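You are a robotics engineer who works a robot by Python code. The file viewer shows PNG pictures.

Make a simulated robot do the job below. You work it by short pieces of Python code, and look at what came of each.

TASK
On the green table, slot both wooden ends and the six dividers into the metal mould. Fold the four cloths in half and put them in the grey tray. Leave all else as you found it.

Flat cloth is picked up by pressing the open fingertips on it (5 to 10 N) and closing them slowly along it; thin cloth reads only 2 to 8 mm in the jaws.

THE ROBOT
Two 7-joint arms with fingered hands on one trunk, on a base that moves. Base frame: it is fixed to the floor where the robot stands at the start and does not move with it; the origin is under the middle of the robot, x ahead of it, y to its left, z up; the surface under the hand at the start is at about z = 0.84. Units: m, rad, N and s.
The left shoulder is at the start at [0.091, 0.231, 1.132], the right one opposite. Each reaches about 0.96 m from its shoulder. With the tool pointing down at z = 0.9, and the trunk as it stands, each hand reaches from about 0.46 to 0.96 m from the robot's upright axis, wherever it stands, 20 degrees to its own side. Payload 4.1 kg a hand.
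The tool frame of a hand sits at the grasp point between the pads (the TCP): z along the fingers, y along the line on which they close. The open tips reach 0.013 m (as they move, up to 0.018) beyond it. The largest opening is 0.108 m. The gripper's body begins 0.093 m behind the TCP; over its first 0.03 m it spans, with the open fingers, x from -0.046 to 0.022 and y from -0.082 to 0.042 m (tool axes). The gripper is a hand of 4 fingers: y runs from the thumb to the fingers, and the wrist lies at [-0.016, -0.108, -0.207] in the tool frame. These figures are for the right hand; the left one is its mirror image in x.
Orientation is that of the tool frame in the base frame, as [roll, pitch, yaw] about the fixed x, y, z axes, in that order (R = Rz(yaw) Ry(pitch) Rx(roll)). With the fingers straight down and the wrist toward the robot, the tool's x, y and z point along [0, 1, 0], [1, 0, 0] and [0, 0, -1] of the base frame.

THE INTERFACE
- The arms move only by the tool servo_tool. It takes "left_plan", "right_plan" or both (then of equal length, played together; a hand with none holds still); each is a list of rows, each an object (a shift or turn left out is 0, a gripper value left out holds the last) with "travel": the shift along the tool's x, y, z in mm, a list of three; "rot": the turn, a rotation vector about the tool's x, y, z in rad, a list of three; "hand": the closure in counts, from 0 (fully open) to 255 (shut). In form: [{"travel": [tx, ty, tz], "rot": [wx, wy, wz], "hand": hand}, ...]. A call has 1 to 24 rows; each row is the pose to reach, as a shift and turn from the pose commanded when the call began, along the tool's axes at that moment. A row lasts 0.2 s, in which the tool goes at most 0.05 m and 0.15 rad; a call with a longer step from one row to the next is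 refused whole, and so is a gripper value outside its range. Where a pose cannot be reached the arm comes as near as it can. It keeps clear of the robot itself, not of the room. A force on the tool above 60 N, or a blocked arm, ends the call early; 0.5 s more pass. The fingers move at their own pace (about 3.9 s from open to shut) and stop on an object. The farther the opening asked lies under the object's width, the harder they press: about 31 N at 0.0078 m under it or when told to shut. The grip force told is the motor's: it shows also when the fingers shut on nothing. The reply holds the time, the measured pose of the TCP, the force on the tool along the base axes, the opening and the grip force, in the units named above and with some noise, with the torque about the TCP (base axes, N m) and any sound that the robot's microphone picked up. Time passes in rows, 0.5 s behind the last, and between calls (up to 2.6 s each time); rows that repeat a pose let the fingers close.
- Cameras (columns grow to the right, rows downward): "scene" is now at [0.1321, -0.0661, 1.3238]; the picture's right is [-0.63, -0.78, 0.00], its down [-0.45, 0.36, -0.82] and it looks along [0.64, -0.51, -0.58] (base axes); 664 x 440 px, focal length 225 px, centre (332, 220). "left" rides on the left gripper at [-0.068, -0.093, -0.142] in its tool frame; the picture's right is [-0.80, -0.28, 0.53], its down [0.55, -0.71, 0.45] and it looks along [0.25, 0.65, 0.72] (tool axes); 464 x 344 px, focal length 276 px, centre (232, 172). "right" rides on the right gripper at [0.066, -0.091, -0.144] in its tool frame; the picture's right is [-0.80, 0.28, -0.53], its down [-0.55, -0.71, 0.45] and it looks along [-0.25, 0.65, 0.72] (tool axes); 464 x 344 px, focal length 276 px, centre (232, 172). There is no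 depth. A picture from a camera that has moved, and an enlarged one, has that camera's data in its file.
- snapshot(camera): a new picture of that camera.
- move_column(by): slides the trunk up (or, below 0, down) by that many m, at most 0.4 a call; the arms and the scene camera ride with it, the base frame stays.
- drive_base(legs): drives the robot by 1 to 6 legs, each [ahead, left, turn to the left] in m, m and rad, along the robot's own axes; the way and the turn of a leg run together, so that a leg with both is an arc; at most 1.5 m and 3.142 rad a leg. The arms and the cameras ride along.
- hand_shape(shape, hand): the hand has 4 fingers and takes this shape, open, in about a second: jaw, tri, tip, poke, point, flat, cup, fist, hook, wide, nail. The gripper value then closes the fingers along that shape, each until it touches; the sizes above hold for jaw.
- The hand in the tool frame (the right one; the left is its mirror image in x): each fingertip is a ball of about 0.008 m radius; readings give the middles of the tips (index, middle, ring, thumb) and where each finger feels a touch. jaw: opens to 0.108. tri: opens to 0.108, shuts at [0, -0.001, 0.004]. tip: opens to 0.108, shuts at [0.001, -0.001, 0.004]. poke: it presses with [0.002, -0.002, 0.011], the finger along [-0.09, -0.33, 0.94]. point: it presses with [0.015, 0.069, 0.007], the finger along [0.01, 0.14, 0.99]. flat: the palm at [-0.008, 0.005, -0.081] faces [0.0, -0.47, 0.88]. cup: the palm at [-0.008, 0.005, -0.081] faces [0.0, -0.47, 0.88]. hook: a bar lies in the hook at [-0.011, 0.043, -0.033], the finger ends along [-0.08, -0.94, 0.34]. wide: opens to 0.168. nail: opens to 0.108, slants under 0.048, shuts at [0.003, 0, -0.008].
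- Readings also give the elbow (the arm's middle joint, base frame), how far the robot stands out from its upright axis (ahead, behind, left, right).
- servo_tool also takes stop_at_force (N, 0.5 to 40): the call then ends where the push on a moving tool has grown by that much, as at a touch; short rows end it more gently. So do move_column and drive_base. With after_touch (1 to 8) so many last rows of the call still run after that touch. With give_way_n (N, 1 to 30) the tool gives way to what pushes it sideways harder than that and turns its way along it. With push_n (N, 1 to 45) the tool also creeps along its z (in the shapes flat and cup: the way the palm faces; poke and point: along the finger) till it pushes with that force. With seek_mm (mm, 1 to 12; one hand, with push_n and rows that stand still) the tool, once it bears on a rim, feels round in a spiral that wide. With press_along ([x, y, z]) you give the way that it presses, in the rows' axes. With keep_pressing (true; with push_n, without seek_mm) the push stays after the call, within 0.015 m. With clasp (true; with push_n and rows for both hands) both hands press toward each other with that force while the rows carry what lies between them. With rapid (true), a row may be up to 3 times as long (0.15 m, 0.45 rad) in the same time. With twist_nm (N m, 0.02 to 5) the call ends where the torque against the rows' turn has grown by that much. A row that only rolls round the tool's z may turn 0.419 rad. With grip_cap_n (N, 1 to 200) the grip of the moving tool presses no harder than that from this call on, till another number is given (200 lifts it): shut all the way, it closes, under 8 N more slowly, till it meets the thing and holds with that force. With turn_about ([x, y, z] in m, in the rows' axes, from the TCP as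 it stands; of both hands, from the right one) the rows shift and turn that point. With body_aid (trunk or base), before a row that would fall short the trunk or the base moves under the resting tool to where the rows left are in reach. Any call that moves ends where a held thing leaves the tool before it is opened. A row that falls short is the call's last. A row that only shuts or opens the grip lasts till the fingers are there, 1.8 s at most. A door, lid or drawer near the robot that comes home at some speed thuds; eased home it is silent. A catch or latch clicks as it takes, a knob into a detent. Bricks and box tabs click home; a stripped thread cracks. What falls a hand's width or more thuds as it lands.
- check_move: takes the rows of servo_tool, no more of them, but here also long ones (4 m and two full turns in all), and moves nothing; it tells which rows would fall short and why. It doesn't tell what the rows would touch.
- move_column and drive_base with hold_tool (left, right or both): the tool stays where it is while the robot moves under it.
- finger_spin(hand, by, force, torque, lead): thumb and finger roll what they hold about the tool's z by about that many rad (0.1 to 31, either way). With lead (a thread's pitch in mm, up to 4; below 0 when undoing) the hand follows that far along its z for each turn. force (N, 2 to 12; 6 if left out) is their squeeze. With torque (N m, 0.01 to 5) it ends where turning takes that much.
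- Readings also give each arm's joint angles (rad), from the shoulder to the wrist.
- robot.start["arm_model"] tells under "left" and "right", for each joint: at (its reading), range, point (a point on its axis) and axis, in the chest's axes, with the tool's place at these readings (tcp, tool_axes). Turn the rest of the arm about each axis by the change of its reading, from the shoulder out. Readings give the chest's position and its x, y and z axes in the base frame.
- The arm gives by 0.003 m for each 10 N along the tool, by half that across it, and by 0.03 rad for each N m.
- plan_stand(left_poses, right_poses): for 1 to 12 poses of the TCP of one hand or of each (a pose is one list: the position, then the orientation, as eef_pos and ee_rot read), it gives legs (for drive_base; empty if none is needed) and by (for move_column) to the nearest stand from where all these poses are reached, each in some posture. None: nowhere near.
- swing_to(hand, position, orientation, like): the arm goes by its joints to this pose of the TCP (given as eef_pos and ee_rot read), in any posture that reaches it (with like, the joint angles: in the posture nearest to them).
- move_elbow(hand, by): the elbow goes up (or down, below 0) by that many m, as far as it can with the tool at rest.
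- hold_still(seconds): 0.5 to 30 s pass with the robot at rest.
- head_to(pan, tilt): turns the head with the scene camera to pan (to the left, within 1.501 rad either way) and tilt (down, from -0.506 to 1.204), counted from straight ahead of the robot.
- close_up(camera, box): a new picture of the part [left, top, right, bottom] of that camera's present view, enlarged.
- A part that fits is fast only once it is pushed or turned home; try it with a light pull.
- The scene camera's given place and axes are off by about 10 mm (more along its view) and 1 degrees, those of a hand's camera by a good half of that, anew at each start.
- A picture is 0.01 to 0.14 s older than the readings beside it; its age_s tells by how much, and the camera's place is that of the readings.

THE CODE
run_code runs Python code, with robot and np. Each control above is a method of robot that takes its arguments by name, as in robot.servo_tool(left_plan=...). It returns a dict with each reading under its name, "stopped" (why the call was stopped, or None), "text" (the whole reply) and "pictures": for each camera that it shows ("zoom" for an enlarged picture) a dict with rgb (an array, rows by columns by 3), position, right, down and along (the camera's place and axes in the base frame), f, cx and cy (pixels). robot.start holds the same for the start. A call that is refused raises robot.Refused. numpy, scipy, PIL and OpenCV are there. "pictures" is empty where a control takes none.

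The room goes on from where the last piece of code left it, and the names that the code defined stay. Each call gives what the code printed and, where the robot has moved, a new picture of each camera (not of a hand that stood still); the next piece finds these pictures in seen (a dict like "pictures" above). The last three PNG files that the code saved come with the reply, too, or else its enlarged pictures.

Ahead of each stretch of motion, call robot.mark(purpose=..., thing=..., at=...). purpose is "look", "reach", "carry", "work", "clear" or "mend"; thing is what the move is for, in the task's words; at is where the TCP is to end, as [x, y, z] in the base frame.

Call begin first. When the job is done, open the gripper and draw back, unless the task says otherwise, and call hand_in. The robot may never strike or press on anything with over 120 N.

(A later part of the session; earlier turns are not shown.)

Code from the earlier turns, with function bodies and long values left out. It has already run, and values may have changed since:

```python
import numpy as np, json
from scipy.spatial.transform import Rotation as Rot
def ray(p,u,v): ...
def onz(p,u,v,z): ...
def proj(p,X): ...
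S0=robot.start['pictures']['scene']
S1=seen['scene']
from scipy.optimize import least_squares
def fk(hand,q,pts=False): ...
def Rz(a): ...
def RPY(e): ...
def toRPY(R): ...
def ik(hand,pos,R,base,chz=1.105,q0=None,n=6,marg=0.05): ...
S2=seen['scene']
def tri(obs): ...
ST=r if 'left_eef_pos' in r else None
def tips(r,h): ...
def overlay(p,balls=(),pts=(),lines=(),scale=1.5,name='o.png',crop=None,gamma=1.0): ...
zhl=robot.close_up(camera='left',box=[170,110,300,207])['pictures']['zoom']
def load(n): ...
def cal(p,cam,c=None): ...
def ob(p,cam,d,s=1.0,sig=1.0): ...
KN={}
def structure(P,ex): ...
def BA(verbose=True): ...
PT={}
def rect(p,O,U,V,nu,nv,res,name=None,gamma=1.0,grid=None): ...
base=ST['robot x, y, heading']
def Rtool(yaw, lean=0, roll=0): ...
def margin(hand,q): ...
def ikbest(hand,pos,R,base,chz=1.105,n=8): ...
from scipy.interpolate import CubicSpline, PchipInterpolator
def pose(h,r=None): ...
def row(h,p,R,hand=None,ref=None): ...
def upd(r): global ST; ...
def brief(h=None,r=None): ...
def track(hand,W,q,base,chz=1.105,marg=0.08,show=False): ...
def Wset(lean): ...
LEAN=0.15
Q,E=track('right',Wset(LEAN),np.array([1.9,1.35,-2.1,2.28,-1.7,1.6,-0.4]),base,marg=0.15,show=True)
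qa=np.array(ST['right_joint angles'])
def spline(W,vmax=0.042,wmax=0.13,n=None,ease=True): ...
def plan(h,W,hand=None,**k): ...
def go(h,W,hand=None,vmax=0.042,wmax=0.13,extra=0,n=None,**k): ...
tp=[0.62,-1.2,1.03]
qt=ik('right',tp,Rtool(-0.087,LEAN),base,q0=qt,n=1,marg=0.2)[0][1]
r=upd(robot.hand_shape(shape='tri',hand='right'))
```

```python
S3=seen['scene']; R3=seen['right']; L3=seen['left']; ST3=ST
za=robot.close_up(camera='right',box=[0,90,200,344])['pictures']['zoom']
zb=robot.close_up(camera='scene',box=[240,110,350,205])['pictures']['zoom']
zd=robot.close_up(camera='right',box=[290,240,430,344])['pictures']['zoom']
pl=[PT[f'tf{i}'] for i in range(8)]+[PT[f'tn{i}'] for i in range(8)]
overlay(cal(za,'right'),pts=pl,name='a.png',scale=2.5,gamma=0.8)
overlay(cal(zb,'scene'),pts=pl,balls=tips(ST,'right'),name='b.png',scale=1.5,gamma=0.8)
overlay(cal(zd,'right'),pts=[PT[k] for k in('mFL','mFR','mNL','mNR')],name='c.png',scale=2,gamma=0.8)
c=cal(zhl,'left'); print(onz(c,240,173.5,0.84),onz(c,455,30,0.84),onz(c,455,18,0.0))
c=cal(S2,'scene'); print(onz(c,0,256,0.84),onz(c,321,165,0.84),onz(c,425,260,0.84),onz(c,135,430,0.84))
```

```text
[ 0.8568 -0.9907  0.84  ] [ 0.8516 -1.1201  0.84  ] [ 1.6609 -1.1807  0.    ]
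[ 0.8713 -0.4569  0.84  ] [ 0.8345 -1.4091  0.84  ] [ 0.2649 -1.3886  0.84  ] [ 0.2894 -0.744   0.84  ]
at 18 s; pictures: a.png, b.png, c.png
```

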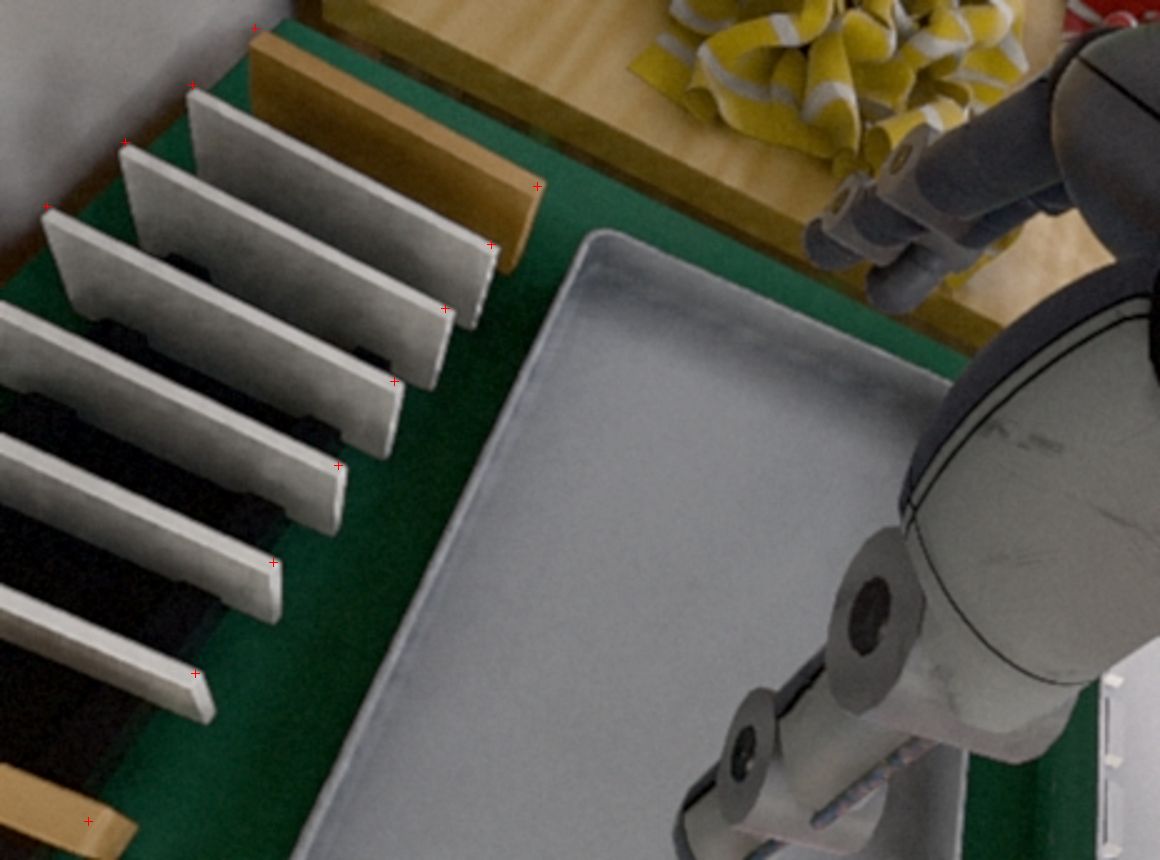

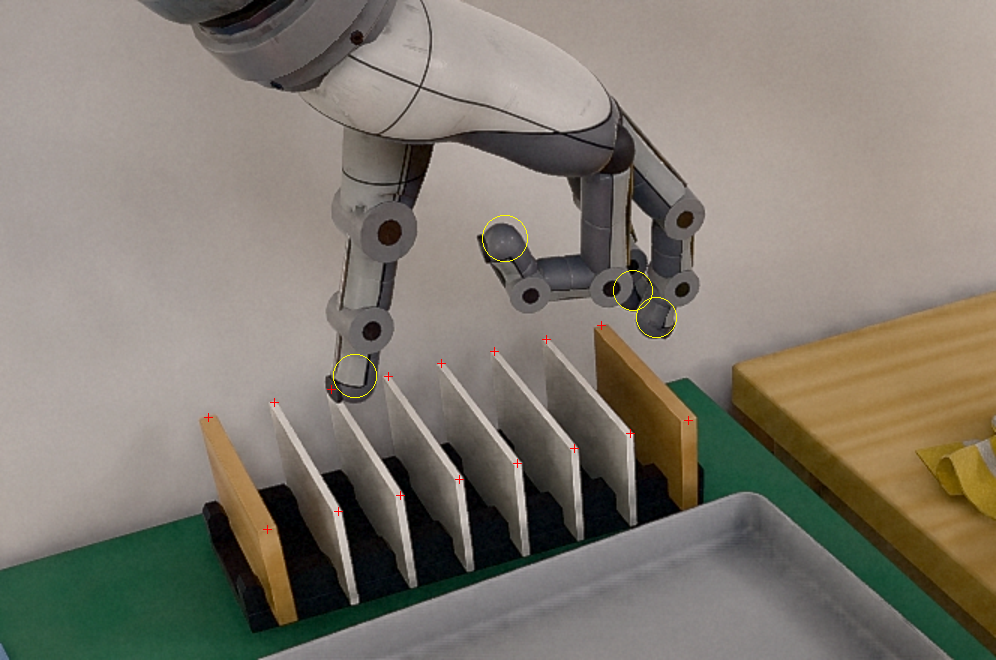

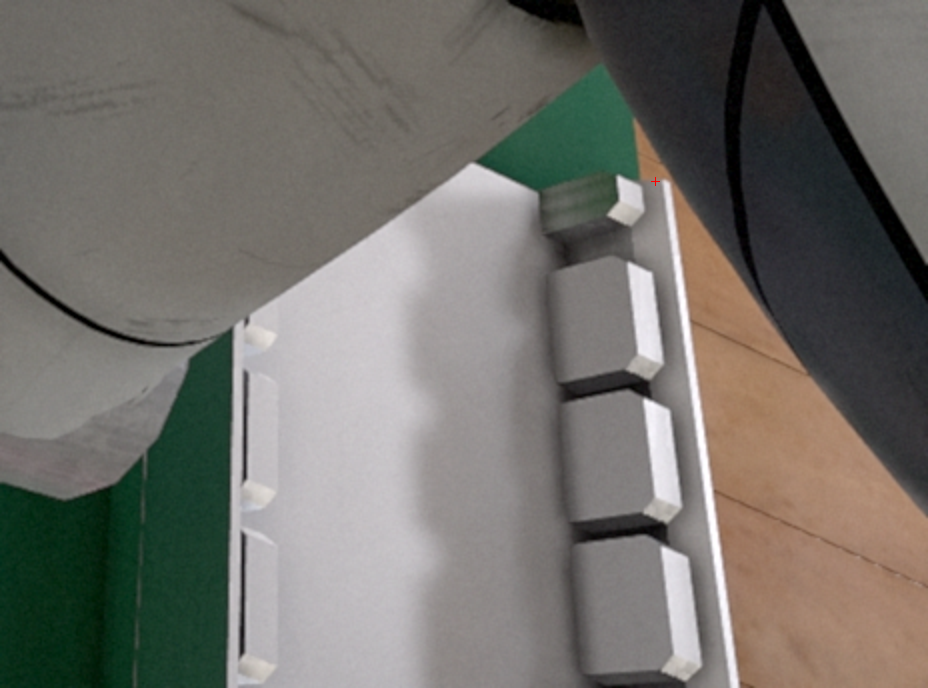

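```python
ob(za,'right',dict(tf7=(261,36),tf6=(192,90),tf5=(125,145),tf4=(47,211),tn7=(539,186),tn6=(496,247),tn5=(451,311),tn4=(399,385),tn3=(342,470),tn2=(277,568),tn1=(198,679),tn0=(98,828),bn6=(471,327),bn5=(432,388),bn4=(386,458),bn3=(336,533),bn2=(276,623),bn1=(208,722)),2.5,0.8)
ob(zd,'right',dict(mNR=(670,181)),2,1.0)
t3=tips(ST3,'right')
KN.update(R3i=t3[0],R3m=t3[1],R3r=t3[2],R3t=t3[3])
ob(zb,'scene',dict(R3m=(656,319),R3r=(505,241)),1.5,1.5)
ob(zb,'scene',dict(tf0=(208,415),tf1=(275,402),tf3=(388,376),tf4=(441,363),tf5=(495,351),tf6=(547,339),tf7=(602,325),tn7=(689,420),tn6=(631,434),tn5=(574,449),tn4=(518,464),tn3=(460,480),tn2=(401,496),tn1=(339,512),tn0=(269,529)),1.5,1.2)
BA()
for k,v in PT.items():
    if k[0] in 'tm': print(k,v)
c=cal(S0,'scene'); print(onz(c,135,415,0),onz(c,297,306,0),onz(c,345,275,0))
c=cal(S1,'scene'); print(onz(c,118,440,0),onz(c,190,315,0),onz(c,220,270,0))
```

```text
cost 42.63262119322327 ex [0.8402 0.9066 0.8783]
scene [-0.     -0.0058 -0.0085 -0.0318  0.0259  0.0024]
left [-0.0086 -0.0039 -0.0051 -0.0052 -0.0045  0.0035]
right [-0.0008 -0.0026 -0.0021 -0.0073 -0.0062 -0.0012]
mFL [ 0.4339 -1.0804  0.8784]
mFR [ 0.4278 -1.3292  0.8782]
mNL [ 0.3095 -1.0772  0.8781]
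mNR [ 0.3037 -1.326   0.8783]
tf0 [ 0.8294 -1.1273  0.9066]
tf1 [ 0.8258 -1.1606  0.9065]
tf2 [ 0.8229 -1.1902  0.9066]
tf3 [ 0.82   -1.2203  0.9066]
tf4 [ 0.8185 -1.25    0.9064]
tf5 [ 0.8159 -1.28    0.9064]
tf6 [ 0.8132 -1.3097  0.9064]
tf7 [ 0.8095 -1.3423  0.907 ]
tn0 [ 0.7186 -1.1182  0.907 ]
tn1 [ 0.7164 -1.151   0.9065]
tn2 [ 0.7136 -1.1806  0.9066]
tn3 [ 0.7118 -1.2105  0.9065]
tn4 [ 0.7099 -1.2405  0.9065]
tn5 [ 0.7074 -1.2703  0.9067]
tn6 [ 0.7048 -1.3006  0.9067]
tn7 [ 0.7019 -1.333   0.9064]
[0.9094 0.4257 0.    ] [ 0.9016 -0.4388  0.    ] [ 0.8888 -0.853   0.    ]
[ 0.9244 -0.0206  0.    ] [ 0.9097 -0.5405  0.    ] [ 0.8742 -0.847   0.    ]
at 18 s; pictures: none, as the robot has not moved
```

```python
def plate(i):
    a,b=PT[f'tf{i}'],PT[f'tn{i}']; return (a+b)/2,np.arctan2(a[1]-b[1],a[0]-b[0])
for i in range(8): print(i,plate(i))
RYAW=np.mean([plate(i)[1] for i in range(8)]); print(RYAW)
mc=np.mean([PT[k] for k in('mFL','mFR','mNL','mNR')],0)
ey=(PT['mFL']+PT['mNL']-PT['mFR']-PT['mNR']); ey[2]=0; ey/=np.linalg.norm(ey); ex_=np.cross(ey,[0,0,1]); MYAW=np.arctan2(ex_[1],ex_[0]); print(mc,MYAW)
RR=Rtool(RYAW,LEAN); RM=Rtool(MYAW,LEAN)
c0=plate(0)[0]
tp=np.array([c0[0]-0.0006,c0[1],0.935])
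robot.mark(purpose='reach',thing='wooden end',at=list(tp))
rows=plan('right',[(tp+[-0.03,-0.012,0.035],RR),(tp,RR)],hand=205,n=12)
print(robot.check_move(right_plan=rows)['text'])
r=upd(robot.servo_tool(right_plan=rows)); brief('right'); print(ST['right_fingertips'])
```

```text
0 (array([ 0.774 , -1.1228,  0.9068]), np.float64(-0.0819336510068868))
1 (array([ 0.7711, -1.1558,  0.9065]), np.float64(-0.08734700655895986))
2 (array([ 0.7683, -1.1854,  0.9066]), np.float64(-0.0871665904221132))
3 (array([ 0.7659, -1.2154,  0.9065]), np.float64(-0.0903611767690865))
4 (array([ 0.7642, -1.2452,  0.9065]), np.float64(-0.08708943969375499))
5 (array([ 0.7616, -1.2751,  0.9065]), np.float64(-0.0897206183191569))
6 (array([ 0.759 , -1.3052,  0.9065]), np.float64(-0.08349349837166253))
7 (array([ 0.7557, -1.3377,  0.9067]), np.float64(-0.08622912167690179))
-0.08666763785231532
[ 0.3687 -1.2032  0.8783] -0.024039726269694042
every row is in reach
right fingertips at the last pose, as now bent (base frame): [[0.779, -1.185, 0.933], [0.759, -1.184, 0.93], [0.739, -1.112, 0.988], [0.772, -1.062, 0.933]]
right t 21.4 pos [0.7737, -1.1229, 0.9351] rot [3.142, -0.148, -0.087] F [0.1, -1.3, 1.8] w 0.0212 grip 0.2 q [1.784, 0.408, -2.0, 0.534, -1.473, 1.618, -1.056]
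   right joints allow a turn about the tool's z of : [0.175, -1.92]
[[0.0096, 0.0186, 0.0037], [-0.01, 0.0176, 0.0041], [-0.028, -0.0081, -0.0591], [-0.0008, -0.0187, 0.0034]]
at 21 s; pictures: scene, right
```

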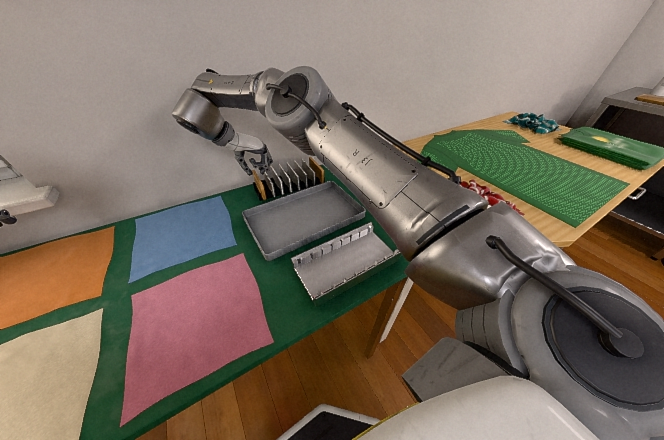

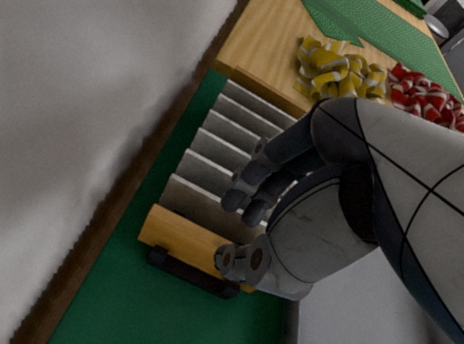

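```python
def look(cam,X,half,name,scale=1.5,gamma=0.8,balls=(),pts=(),lines=(),show=True):
    """close-up centred on 3D point X with half-width in m"""
    full=robot.snapshot(camera=cam)['pictures'][cam]; c=cal(full,cam); u,v=proj(c,X)
    H,Wd=full['rgb'].shape[:2]
    hw=half*c['f']/((np.array(X)-c['position'])@c['along']); hw=min(hw,Wd/2); hh=hw*H/Wd
    u=np.clip(u,hw,Wd-hw); v=np.clip(v,hh,H-hh)
    z=robot.close_up(camera=cam,box=[int(round(x)) for x in (u-hw,v-hh,u+hw,v+hh)])['pictures']['zoom']
    if show: overlay(cal(z,cam),balls=balls,pts=pts,lines=lines,name=name,scale=scale,gamma=gamma)
    return z
pl=[PT[f'tf{i}'] for i in range(8)]+[PT[f'tn{i}'] for i in range(8)]
p,_=pose('right')
za=look('scene',p,0.12,'a.png',balls=tips(ST,'right'),pts=pl)
zb=look('right',p+[0,0,-0.02],0.09,'b.png',scale=2,balls=tips(ST,'right'),pts=pl)
```

```text
at 21 s; pictures: a.png, b.png
```

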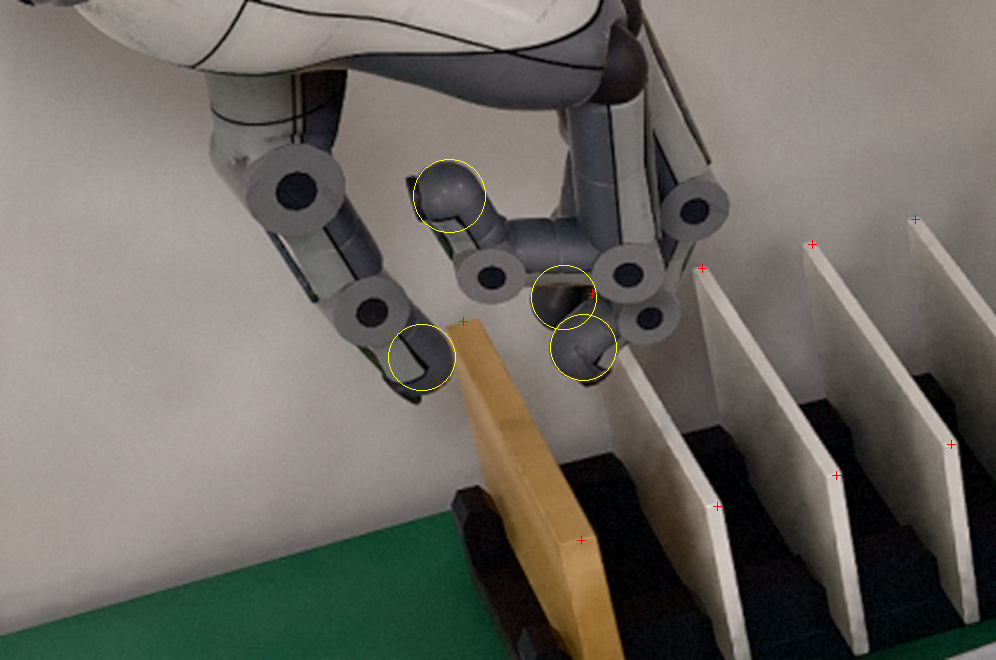

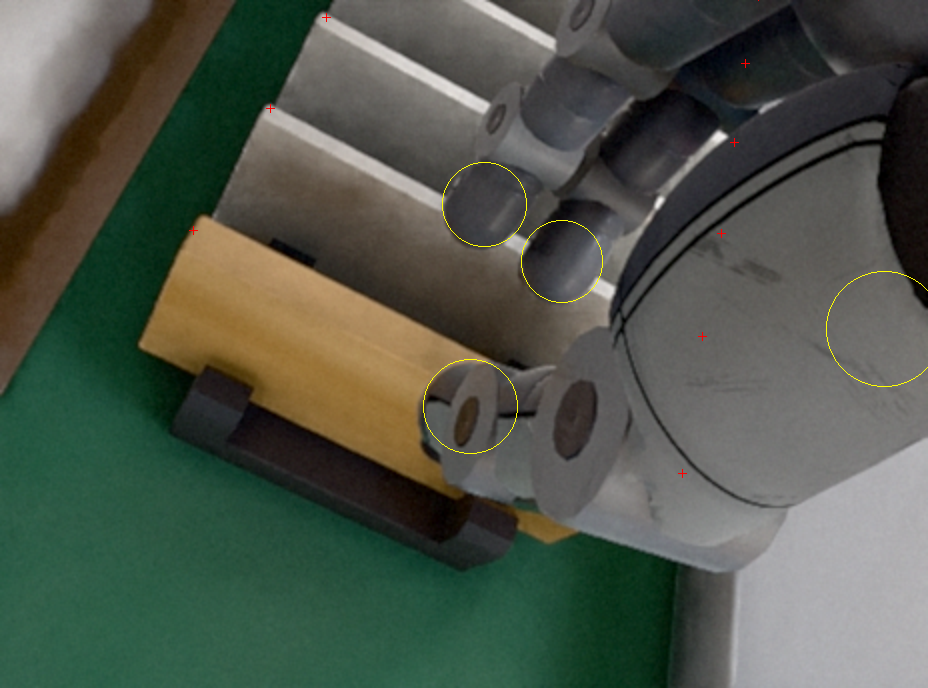

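```python
def ontool(pic,u,v,x,h='right',r=None):
    p,R=pose(h,r); o,d=ray(pic,u,v); o=R.T@(o-p); d=R.T@d
    return (o+d*(x-o[0])/d[0])*1000
c=cal(za,'scene'); c2=cal(zb,'right')
print('mid DIP',ontool(c,650/1.5,318/1.5,-0.018),'mid PIP',ontool(c,694/1.5,210/1.5,-0.019))
print('idx DIP',ontool(c2,497/2,118/2,0.0176),'idx PIP',ontool(c2,582/2,10/2,0.0186))
print('thumb IP',ontool(c,372/1.5,312/1.5,-0.011),ontool(c2,465/2,421/2,0.008),'MCP',ontool(c,296/1.5,190/1.5,-0.014),ontool(c2,575/2,420/2,0.009))
print('thumb IP tri',pose('right')[1].T@(tri([(c,372/1.5,312/1.5),(c2,465/2,421/2)])[0]-pose('right')[0]))
overlay(c,name='a.png',crop=(170,130,500,290),scale=4,gamma=0.7,balls=tips(ST,'right'))
print('rim',ontool(c,679/1.5,318/1.5,-0.018),ontool(c,407/1.5,312/1.5,-0.011))
```

```text
mid DIP [-18.      32.8624  -6.3412] mid PIP [-19.      46.8966 -34.6756]
idx DIP [17.6    28.8045 -7.3746] idx PIP [ 18.6     40.7192 -30.9035]
thumb IP [-11.     -28.3386 -20.45  ] [  8.     -30.3283 -15.3279] MCP [-14.     -37.851  -58.7262] [  9.     -38.0686 -47.0169]
thumb IP tri [ 0.0048 -0.0269 -0.0083]
rim [-18.      39.7286  -4.3714] [-11.     -20.7633 -18.2875]
at 21 s; pictures: a.png
```

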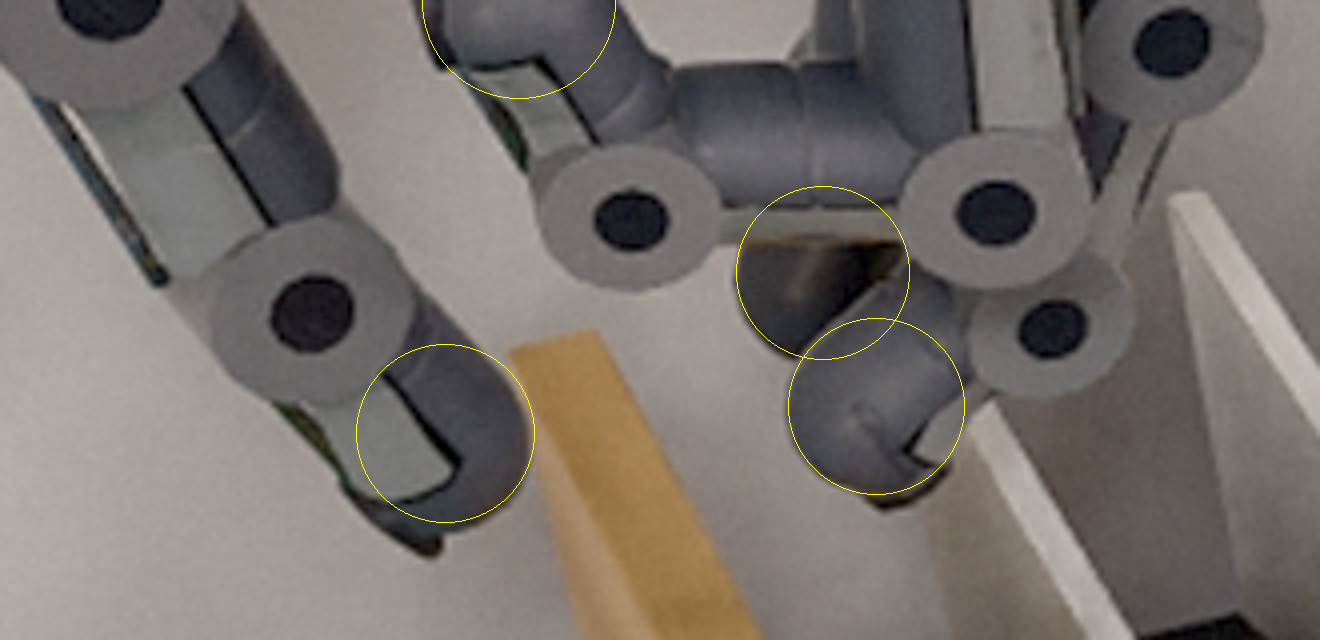

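```python
for roll in (-0.26,-0.32):
  for lean in (0.1,0.15,0.2):
    Ra=Rtool(RYAW,lean,roll); Rb=Rtool(MYAW,lean,roll)
    if lean==0.1: print('tool y',Ra[:,1],'tool z',Ra[:,2])
    W=[([0.774,-1.123,0.93],Ra),([0.774,-1.123,0.90],Ra),([0.774,-1.123,0.96],Ra),([0.57,-1.22,0.98],Ra),([0.366,-1.312,0.95],Rb),([0.366,-1.312,0.90],Rb)]
    Q,E=track('right',W,np.array(ST['right_joint angles']),base,marg=0.08)
    print(roll,lean,E.round(4),Q[1].round(2),Q[-1].round(2))
    print(robot.check_move(right_plan=[row('right',p,R) for p,R in W])['text'].split('\n')[0])
```

```text
tool y [-0.1092 -0.9605  0.2558] tool z [ 0.0739 -0.2645 -0.9616]
-0.26 0.1 [0.0086 0.0106 0.008  0.     0.     0.    ] [ 1.6   0.12 -0.95  0.11 -2.78  1.79 -1.27] [ 1.81  1.22 -2.02  2.32 -1.8   1.87 -0.12]
right hand would fall short: row 2, 3 (row 2: joint 4 at its end (1 is at the shoulder); short by 0.021 m and 0.017 rad; another posture of the arm reaches the last pose; with body_aid the robot looks for a place from which the rows are in reach)
-0.26 0.15 [0.0004 0.0018 0.     0.     0.     0.    ] [ 1.6   0.12 -0.96  0.11 -2.78  1.77 -1.23] [ 1.81  1.22 -2.02  2.34 -1.83  1.88 -0.06]
every row is in reach
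-0.26 0.2 [0. 0. 0. 0. 0. 0.] [ 1.67  0.15 -2.13  0.21 -1.6   1.69 -1.09] [ 2.01  1.1  -2.29  2.36 -1.8   1.68  0.06]
every row is in reach
tool y [-0.1135 -0.943   0.313 ] tool z [ 0.0672 -0.3216 -0.9445]
-0.32 0.1 [0.0143 0.0167 0.0132 0.     0.     0.    ] [ 1.59  0.11 -1.    0.11 -2.78  1.81 -1.26] [ 1.84  1.15 -2.09  2.31 -1.78  1.88 -0.07]
right hand would fall short: row 1, 2, 3 (row 1: joint 4 at its end (1 is at the shoulder); short by 0.002 m and 0.087 rad; another posture of the arm reaches the last pose; with body_aid the robot looks for a place from which the rows are in reach)
-0.32 0.15 [0.006  0.0085 0.0048 0.     0.     0.    ] [ 1.59  0.1  -1.01  0.11 -2.78  1.79 -1.22] [ 1.84  1.15 -2.09  2.33 -1.81  1.88 -0.01]
right hand would fall short: row 2 (row 2: joint 4 at its end (1 is at the shoulder); short by 0.02 m and 0.0 rad; another posture of the arm reaches the last pose; with body_aid the robot looks for a place from which the rows are in reach)
-0.32 0.2 [0.0003 0.0005 0.     0.     0.     0.    ] [ 1.59  0.1  -1.02  0.11 -2.78  1.78 -1.18] [ 1.84  1.14 -2.09  2.35 -1.83  1.88  0.05]
every row is in reach
at 21 s; pictures: scene
```

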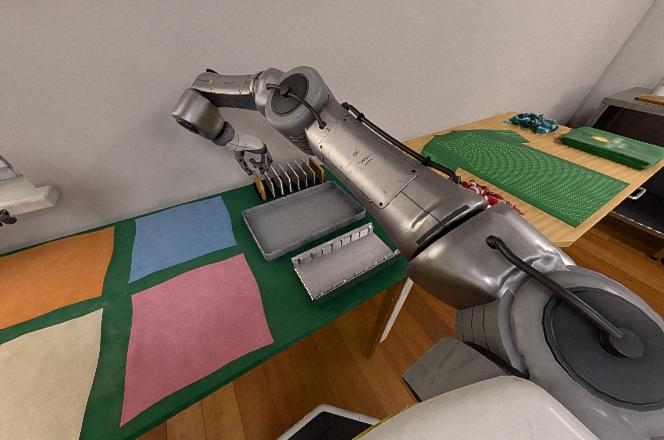

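```python
LEAN0=0.16; ROLL0=-0.26
Ra=Rtool(RYAW,LEAN0,ROLL0)
ux=Rz(RYAW)@[1,0,0]; uy=Rz(RYAW)@[0,1,0]
g=plate(0)[0]-0.012*ux+0.0003*uy; g[2]=0.8977
tp=g-Ra@[0,0,0.0038]
robot.mark(purpose='reach',thing='wooden end',at=list(tp))
rows=plan('right',[(tp+[0,0,0.026],Ra)],hand=220,n=4)
r=upd(robot.servo_tool(right_plan=rows)); brief('right'); print(tips(ST,'right'))
print(tp)
za=look('scene',tp,0.10,'a.png',balls=tips(ST,'right'),pts=pl)
```

```text
right t 23.4 pos [0.762, -1.1208, 0.9276] rot [2.885, -0.164, -0.088] F [0.4, 0.1, 0.7] w 0.0162 grip 0.1 q [1.772, 0.262, -2.112, 0.44, -1.573, 1.735, -1.025]
   right joints allow a turn about the tool's z of : [0.175, -2.094]
[[ 0.7707 -1.1377  0.9295]
 [ 0.7509 -1.1352  0.9267]
 [ 0.7284 -1.0949  0.9786]
 [ 0.7644 -1.1072  0.9212]]
[ 0.7616 -1.1204  0.9013]
at 23 s; pictures: scene, right, a.png
```

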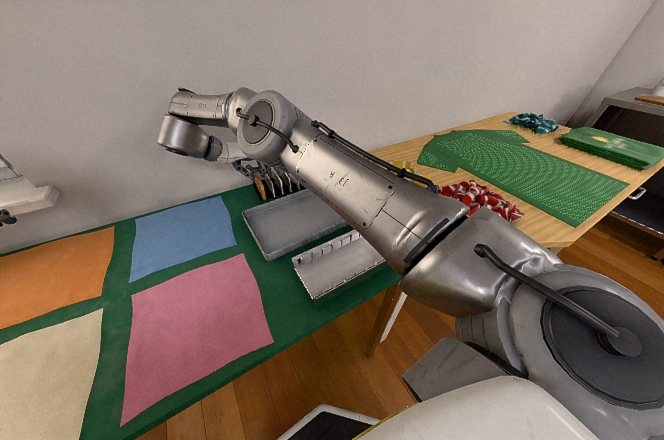

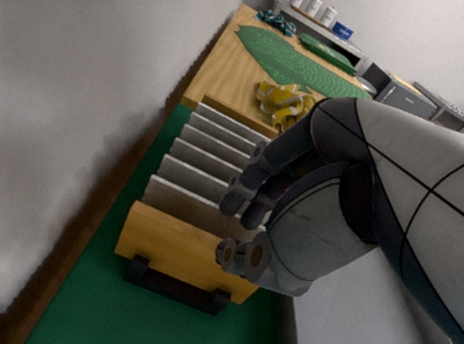

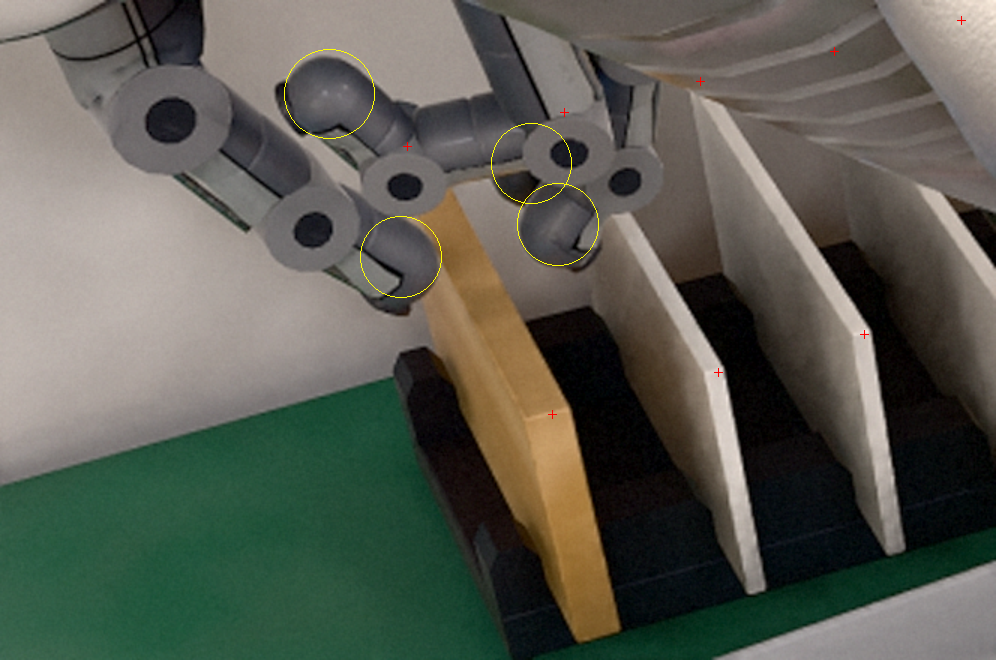

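```python
Rn=pose('right')[1]
rows=plan('right',[(tp+[0,0,0.0003],Ra)],n=5)
r=upd(robot.servo_tool(right_plan=rows,stop_at_force=5)); brief('right')
if not r['stopped']:
    r=upd(robot.servo_tool(right_plan=[dict(hand=255)]*2,grip_cap_n=16)); print(r['text'])
za=look('scene',tp,0.10,'a.png',balls=tips(ST,'right'),pts=pl)
zb=look('right',tp+[0,0,-0.02],0.09,'b.png',scale=2,balls=tips(ST,'right'),pts=pl)
```

```text
right t 25.0 pos [0.7617, -1.1212, 0.9009] rot [2.876, -0.158, -0.086] F [-1.1, 1.2, 1.1] w 0.0162 grip 0.1 q [1.728, 0.232, -2.119, 0.405, -1.581, 1.719, -1.019]
   right joints allow a turn about the tool's z of : [0.0, -2.094]
time_s: 26.6
left_eef_pos: [0.5792, -0.6568, 1.0501]
left_ee_rot: [-3.138, 0.0, 1.566]
left_ft_force: [0.3, -1.0, -0.7]
left_mean force: [0.46, -1.01, -0.7]
left_ft_torque: [0.07, -0.11, 0.09]
left_width: 0.1076
left_finger_force: 0.0
left_shape: jaw
left_fingertips: [[-0.0097, 0.061, 0.0041], [0.0096, 0.0615, 0.0037], [0.0282, 0.0619, -0.0001], [0.0075, -0.0605, 0.002]]
left_joint angles: [1.553, 1.405, -1.18, 1.845, -1.73, 1.276, -2.293]
left_elbow: [0.261, -0.383, 1.231]
right_eef_pos: [0.7618, -1.1209, 0.9011]
right_ee_rot: [2.876, -0.158, -0.086]
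right_ft_force: [-0.9, 1.8, 1.3]
right_mean force: [-1.11, 1.48, 1.29]
right_ft_torque: [-0.12, -0.03, -0.06]
right_width: 0.0035
right_finger_force: 16.5
right_shape: tri
right_fingertips: [[0.0105, 0.0096, 0.0043], [-0.009, 0.009, 0.0033], [-0.0274, -0.0069, -0.0658], [0.0011, -0.0106, 0.0029]]
right_touch: [[0.0105, 0.0037, 0.003], [-0.0094, 0.0039, 0.0033], -, [0.0005, -0.0048, 0.0036]]
right_joint angles: [1.73, 0.234, -2.117, 0.408, -1.581, 1.717, -1.018]
right_elbow: [0.437, -1.097, 1.156]
right joints allow a turn about the tool's z of: [0.0, -2.094]
trunk travel left (down, up): [-0.612, 0.328]
robot x, y, heading: [-0.033, -0.9278, -0.006]
stands out: [0.87, 0.29, 0.62, 0.31]
chest position: [-0.0268, -0.9242, 1.1051]
chest axes: [[1.0, -0.005, -0.0049], [0.005, 1.0, -0.0015], [0.0049, 0.0015, 1.0]]
head pan, tilt: [-0.55, 0.721]
at 27 s; pictures: scene, right, a.png, b.png
```

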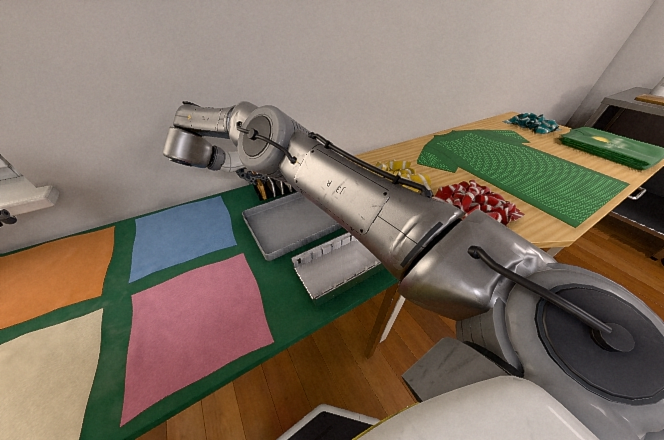

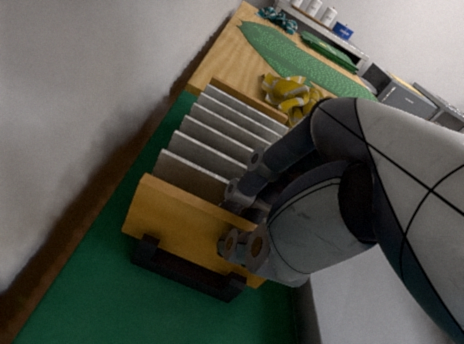

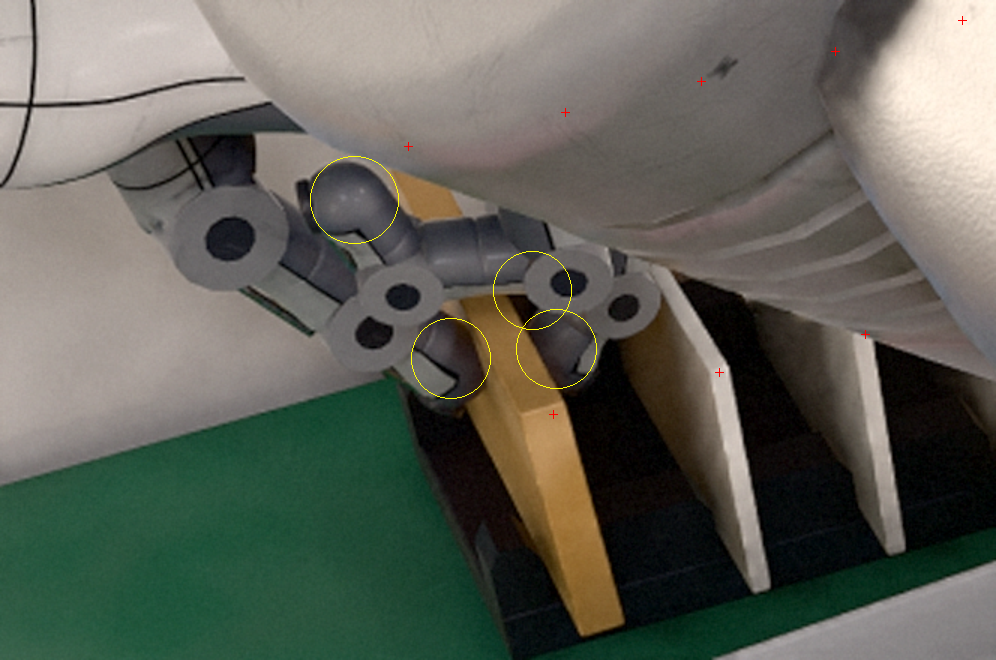

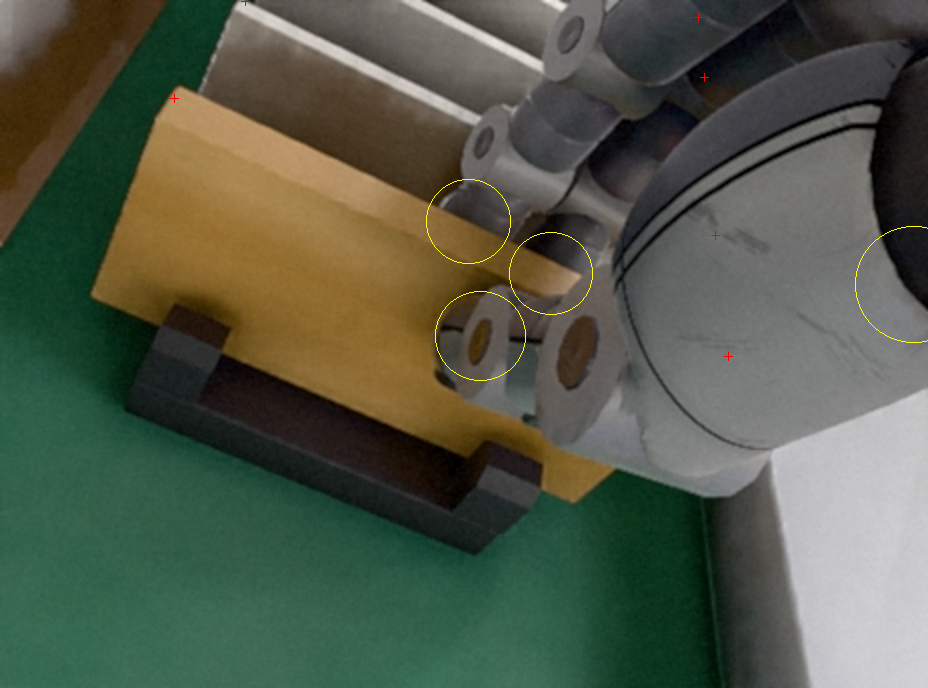

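```python
SLOT={0:0.1083,1:0.075,2:0.045,3:0.015,4:-0.015,5:-0.045,6:-0.075,7:-0.1083}   # along ey, left to right
def slot(i,z): 
    s=mc+ey*SLOT[i]; return np.array([s[0],s[1],z])
p,R=pose('right')
Rb=Rtool(MYAW,LEAN0,-0.15)
tp=slot(7,0.95)-0.012*ex_+0.002*ey
robot.mark(purpose='carry',thing='wooden end',at=list(tp))
lift=[row('right',p+[0,0,z],R) for z in (0.004,0.012,0.024,0.042)]
S=spline([(p+[0,0,0.042],R),(p+[-0.012,0,0.066],R),(np.array([0.58,-1.21,0.975]),Rtool(-0.05,LEAN0,-0.2)),(tp+[0.02,0.008,0.012],Rb),(tp,Rb)],vmax=0.038)
rows=lift+[row('right',a,b) for a,b,u in S]
print(len(rows),robot.check_move(right_plan=rows)['text'].split('\n')[0])
r=upd(robot.servo_tool(right_plan=rows)); brief('right'); print(ST['right_fingertips'],ST.get('right_touch'))
mpts=[PT[k] for k in('mFL','mFR','mNL','mNR')]
za=look('scene',slot(7,0.905),0.11,'a.png',balls=tips(ST,'right'),pts=mpts)
zb=look('right',slot(7,0.905),0.11,'b.png',scale=2,balls=tips(ST,'right'),pts=mpts)
```

```text
18 every row is in reach
right t 30.8 pos [0.3526, -1.311, 0.9505] rot [2.991, -0.16, -0.025] F [0.3, -2.1, -0.1] w 0.0035 grip 15.9 q [2.211, 1.332, -2.293, 2.419, -1.721, 1.689, -0.185]
   right_touch : [[0.0102, 0.0036, 0.003], [-0.0091, 0.0027, 0.0023], None, [-0.0002, -0.006, 0.0032]]
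   right joints allow a turn about the tool's z of : [4.014, -0.175]
[[0.0105, 0.0096, 0.0043], [-0.0094, 0.0077, 0.0039], [-0.027, -0.0048, -0.0708], [0.0011, -0.0106, 0.0029]] [[0.0102, 0.0036, 0.003], [-0.0091, 0.0027, 0.0023], None, [-0.0002, -0.006, 0.0032]]
at 31 s; pictures: scene, right, a.png, b.png
```

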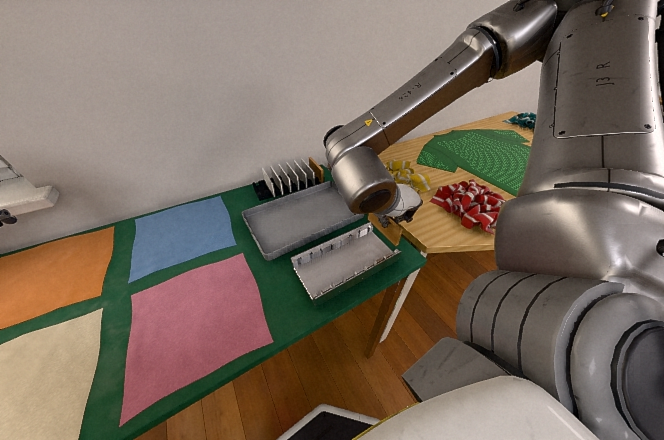

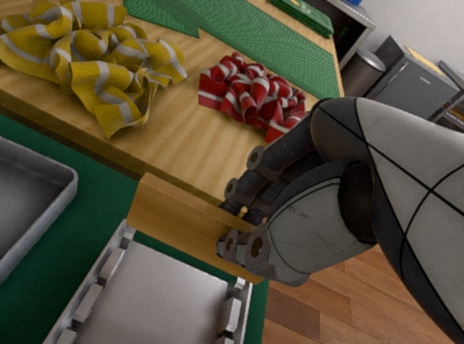

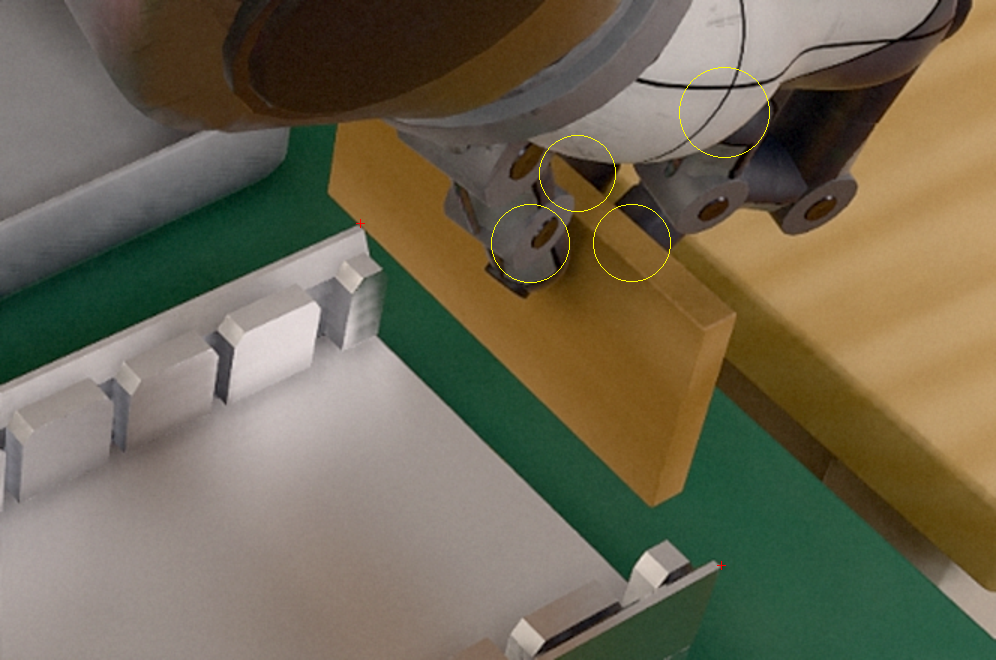

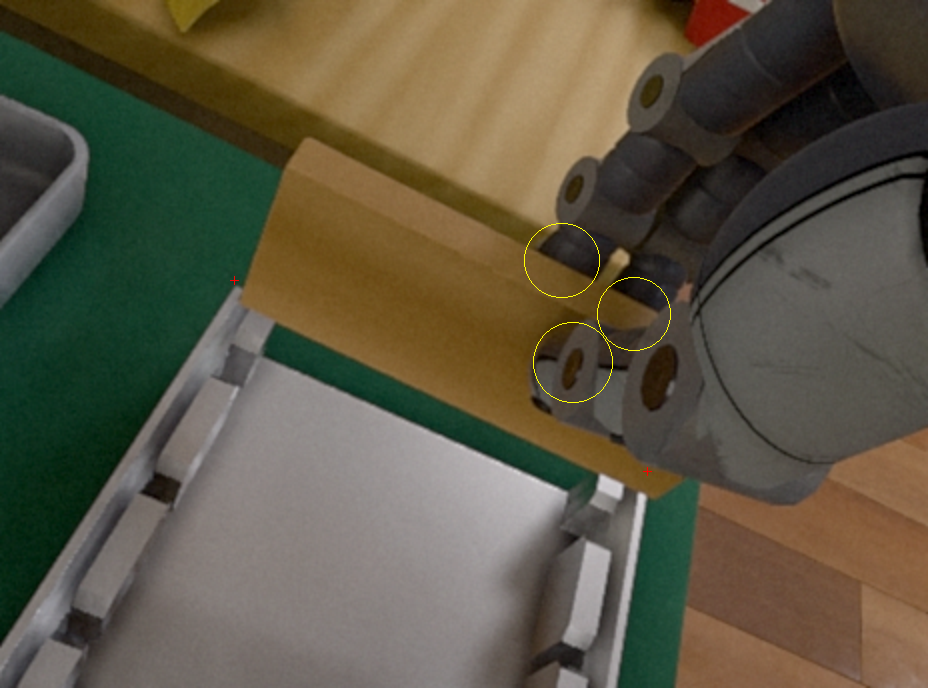

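```python
ob(za,'scene',dict(mFR=(361,227),mNR=(718,566)),1.5,1.0); ob(zb,'right',dict(mFR=(238,286)),2,0.8)
BA()
mc=np.mean([PT[k] for k in('mFL','mFR','mNL','mNR')],0)
ey=(PT['mFL']+PT['mNL']-PT['mFR']-PT['mNR']); ey[2]=0; ey/=np.linalg.norm(ey); ex_=np.cross(ey,[0,0,1]); MYAW=np.arctan2(ex_[1],ex_[0]); print(mc,MYAW)
def boxlines(c,R,d):
    V={s:c+R@(np.array(s)*d/2) for s in [(a,b,e) for a in(-1,1) for b in(-1,1) for e in(-1,1)]}
    return [(V[s],V[t]) for s in V for t in V if s<t and sum(x!=y for x,y in zip(s,t))==1]
def fitplate(obs,d,c0,R0,free=False):
    def f(x):
        R=Rot.from_rotvec(x[3:6]).as_matrix()@R0; dd=d+x[6:9]; r=[]
        for pic,s,u,v in obs: r+=list(proj(pic,c0+x[:3]+R@(np.array(s)*dd/2))-[u,v])
        return np.r_[r,x[6:9]/(0.002 if free else 1e-5),x[:3]/0.01,x[3:6]/0.2]
    s=least_squares(f,np.zeros(9),x_scale=0.01); x=s.x
    print('res',s.fun[:2*len(obs)].round(1))
    return c0+x[:3],Rot.from_rotvec(x[3:6]).as_matrix()@R0,d+x[6:9]
ca=cal(za,'scene'); cb=cal(zb,'right')
o=[(ca,s,u/1.5,v/1.5) for s,(u,v) in {(1,1,-1):(328,190),(-1,1,-1):(653,506),(-1,-1,-1):(682,491),(-1,1,1):(704,328),(-1,-1,1):(736,314)}.items()]+[(cb,s,u/2,v/2) for s,(u,v) in {(1,-1,1):(307,137),(1,1,1):(288,165),(1,1,-1):(241,302),(-1,1,-1):(655,498)}.items()]
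pc,pR,DW=fitplate(o,np.array([0.11,0.009,0.055]),slot(7,0.93),Rz(MYAW),True)
print(pc,toRPY(pR),DW,'rel',Rz(MYAW).T@(pc-slot(7,pc[2])))
def mouldlines():
    Ls=[]; M=lambda x,y,z:np.array([*(mc+ex_*x+ey*y)[:2],z])
    for i,y in SLOT.items():
        w=0.0075 if i in(0,7) else 0.0046
        for sx in(-1,1):
            for sy in(-1,1): Ls.append((M(sx*0.0495,y+sy*w,mc[2]-0.004),M(sx*0.0565,y+sy*w,mc[2]-0.004)))
    Ls+=[(PT['mFL'],PT['mFR']),(PT['mNL'],PT['mNR'])]
    return Ls
overlay(ca,lines=boxlines(pc,pR,DW)+mouldlines(),name='a.png',scale=1.5,gamma=0.8)
overlay(cb,lines=boxlines(pc,pR,DW)+mouldlines(),name='b.png',scale=2,gamma=0.8)
```

```text
cost 46.49818115223786 ex [0.8403 0.9062 0.8782]
scene [-0.0001 -0.0056 -0.0086 -0.0315  0.026   0.0026]
left [-0.0086 -0.0038 -0.0049 -0.0044 -0.0048  0.0031]
right [-0.0011 -0.003  -0.0024 -0.0084 -0.0061 -0.0002]
[ 0.3686 -1.2028  0.8782] -0.024629843523590548
res [-0.4  1.  -0.   0.2 -0.3 -0.5  0.3  1.1 -0.7 -0.4  0.4 -0.6  0.2 -0.3
 -0.5 -0.3  1.  -0.8]
[ 0.3664 -1.3104  0.9306] [-0.0506 -0.0107 -0.029 ] [0.1101 0.008  0.0551] rel [0.0005 0.0007 0.    ]
at 31 s; pictures: a.png, b.png
```

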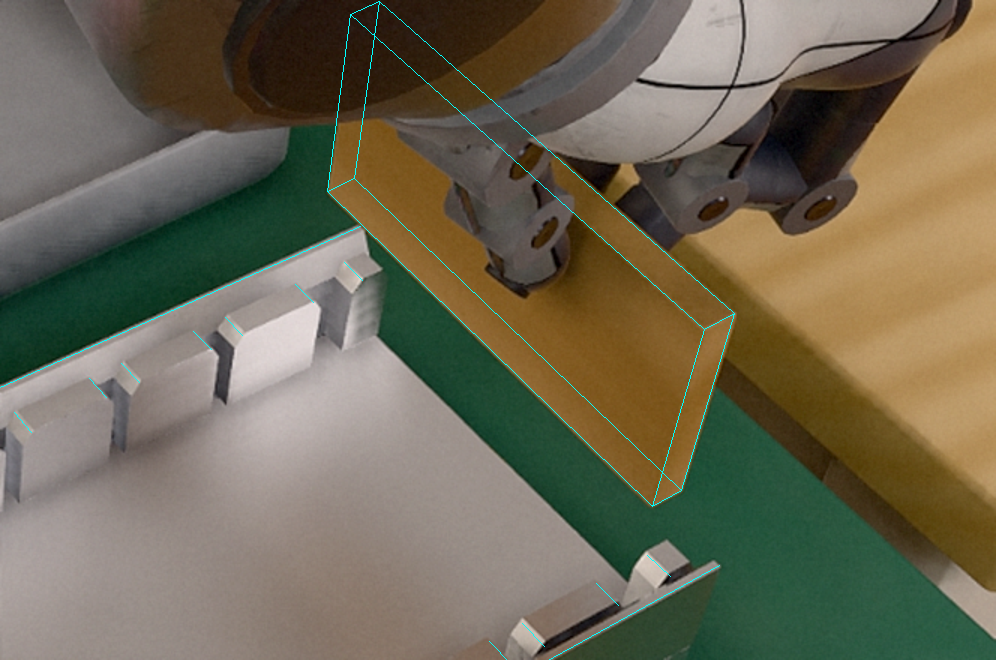

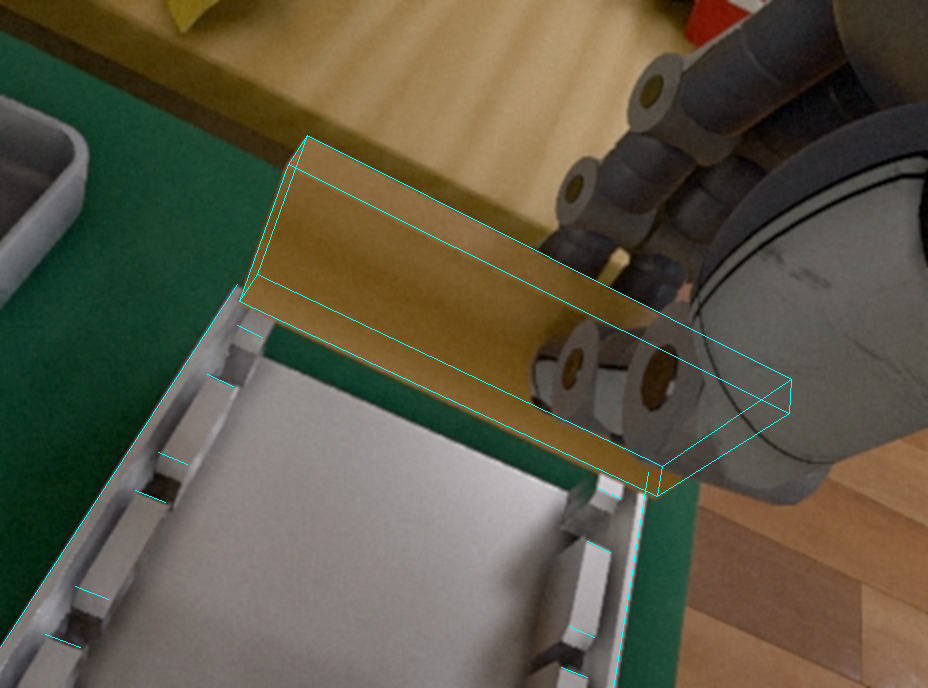

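```python
SLOT[0]=0.1079; SLOT[7]=-0.1079
def tcp_for(c,Rp,inh):
    dc,dR=inh; R=Rp@dR.T; return np.array(c)-R@dc,R
def inhand(pc,pR):
    p,R=pose('right'); return R.T@(pc-p),R.T@pR
INH=inhand(pc,pR); print(INH[0],toRPY(INH[1]))
def insert(i,INH,zb0=0.884,zb1=0.8455,f=6,thing='wooden end'):
    a,Ra_=tcp_for(slot(i,zb0+0.0275),Rz(MYAW),INH); b,_=tcp_for(slot(i,zb1+0.0275),Rz(MYAW),INH)
    robot.mark(purpose='carry',thing=thing,at=list(b))
    p,R=pose('right')
    rows=plan('right',[(a,Ra_)],n=3)+[row('right',a+(b-a)*s,Ra_) for s in np.linspace(0,1,9)[1:]]
    r=upd(robot.servo_tool(right_plan=rows,stop_at_force=f)); brief('right')
    p,R=pose('right'); c=p+R@INH[0]; print('bottom z',c[2]-0.0275,'rel',Rz(MYAW).T@(c-slot(i,c[2])))
    return c,R@INH[1]
c,Rp=insert(7,INH)
za=look('scene',slot(7,0.88),0.11,'a.png',lines=boxlines(c,Rp,DW))
zb=look('right',slot(7,0.88),0.11,'b.png',scale=2,lines=boxlines(c,Rp,DW))
```

```text
[ 0.0104 -0.0042  0.0215] [-3.0406 -0.1483 -0.0185]
STOPPED stopped in row 11 (right hand): the force on the tool changed by as much as was asked; the commanded pose now lies on the row's line, as far along as the tool got
right t 33.8 pos [0.3523, -1.312, 0.8997] rot [3.043, -0.153, -0.025] F [-0.3, 0.5, 1.3] w 0.0035 grip 16.3 q [2.028, 1.326, -2.241, 2.416, -1.824, 1.635, -0.124]
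   right_touch : [[0.0092, 0.0035, 0.0026], [-0.0092, 0.0037, 0.003], None, [0.0007, -0.0053, 0.0041]]
   right joints allow a turn about the tool's z of : [4.014, -0.349]
   stopped in row 11 (right hand) : the force on the tool changed by as much as was asked; the commanded pose now lies on the row's line, as far along as the tool got
bottom z 0.8522585961280957 rel [0.     0.0004 0.    ]
at 34 s; pictures: scene, right, a.png, b.png
```

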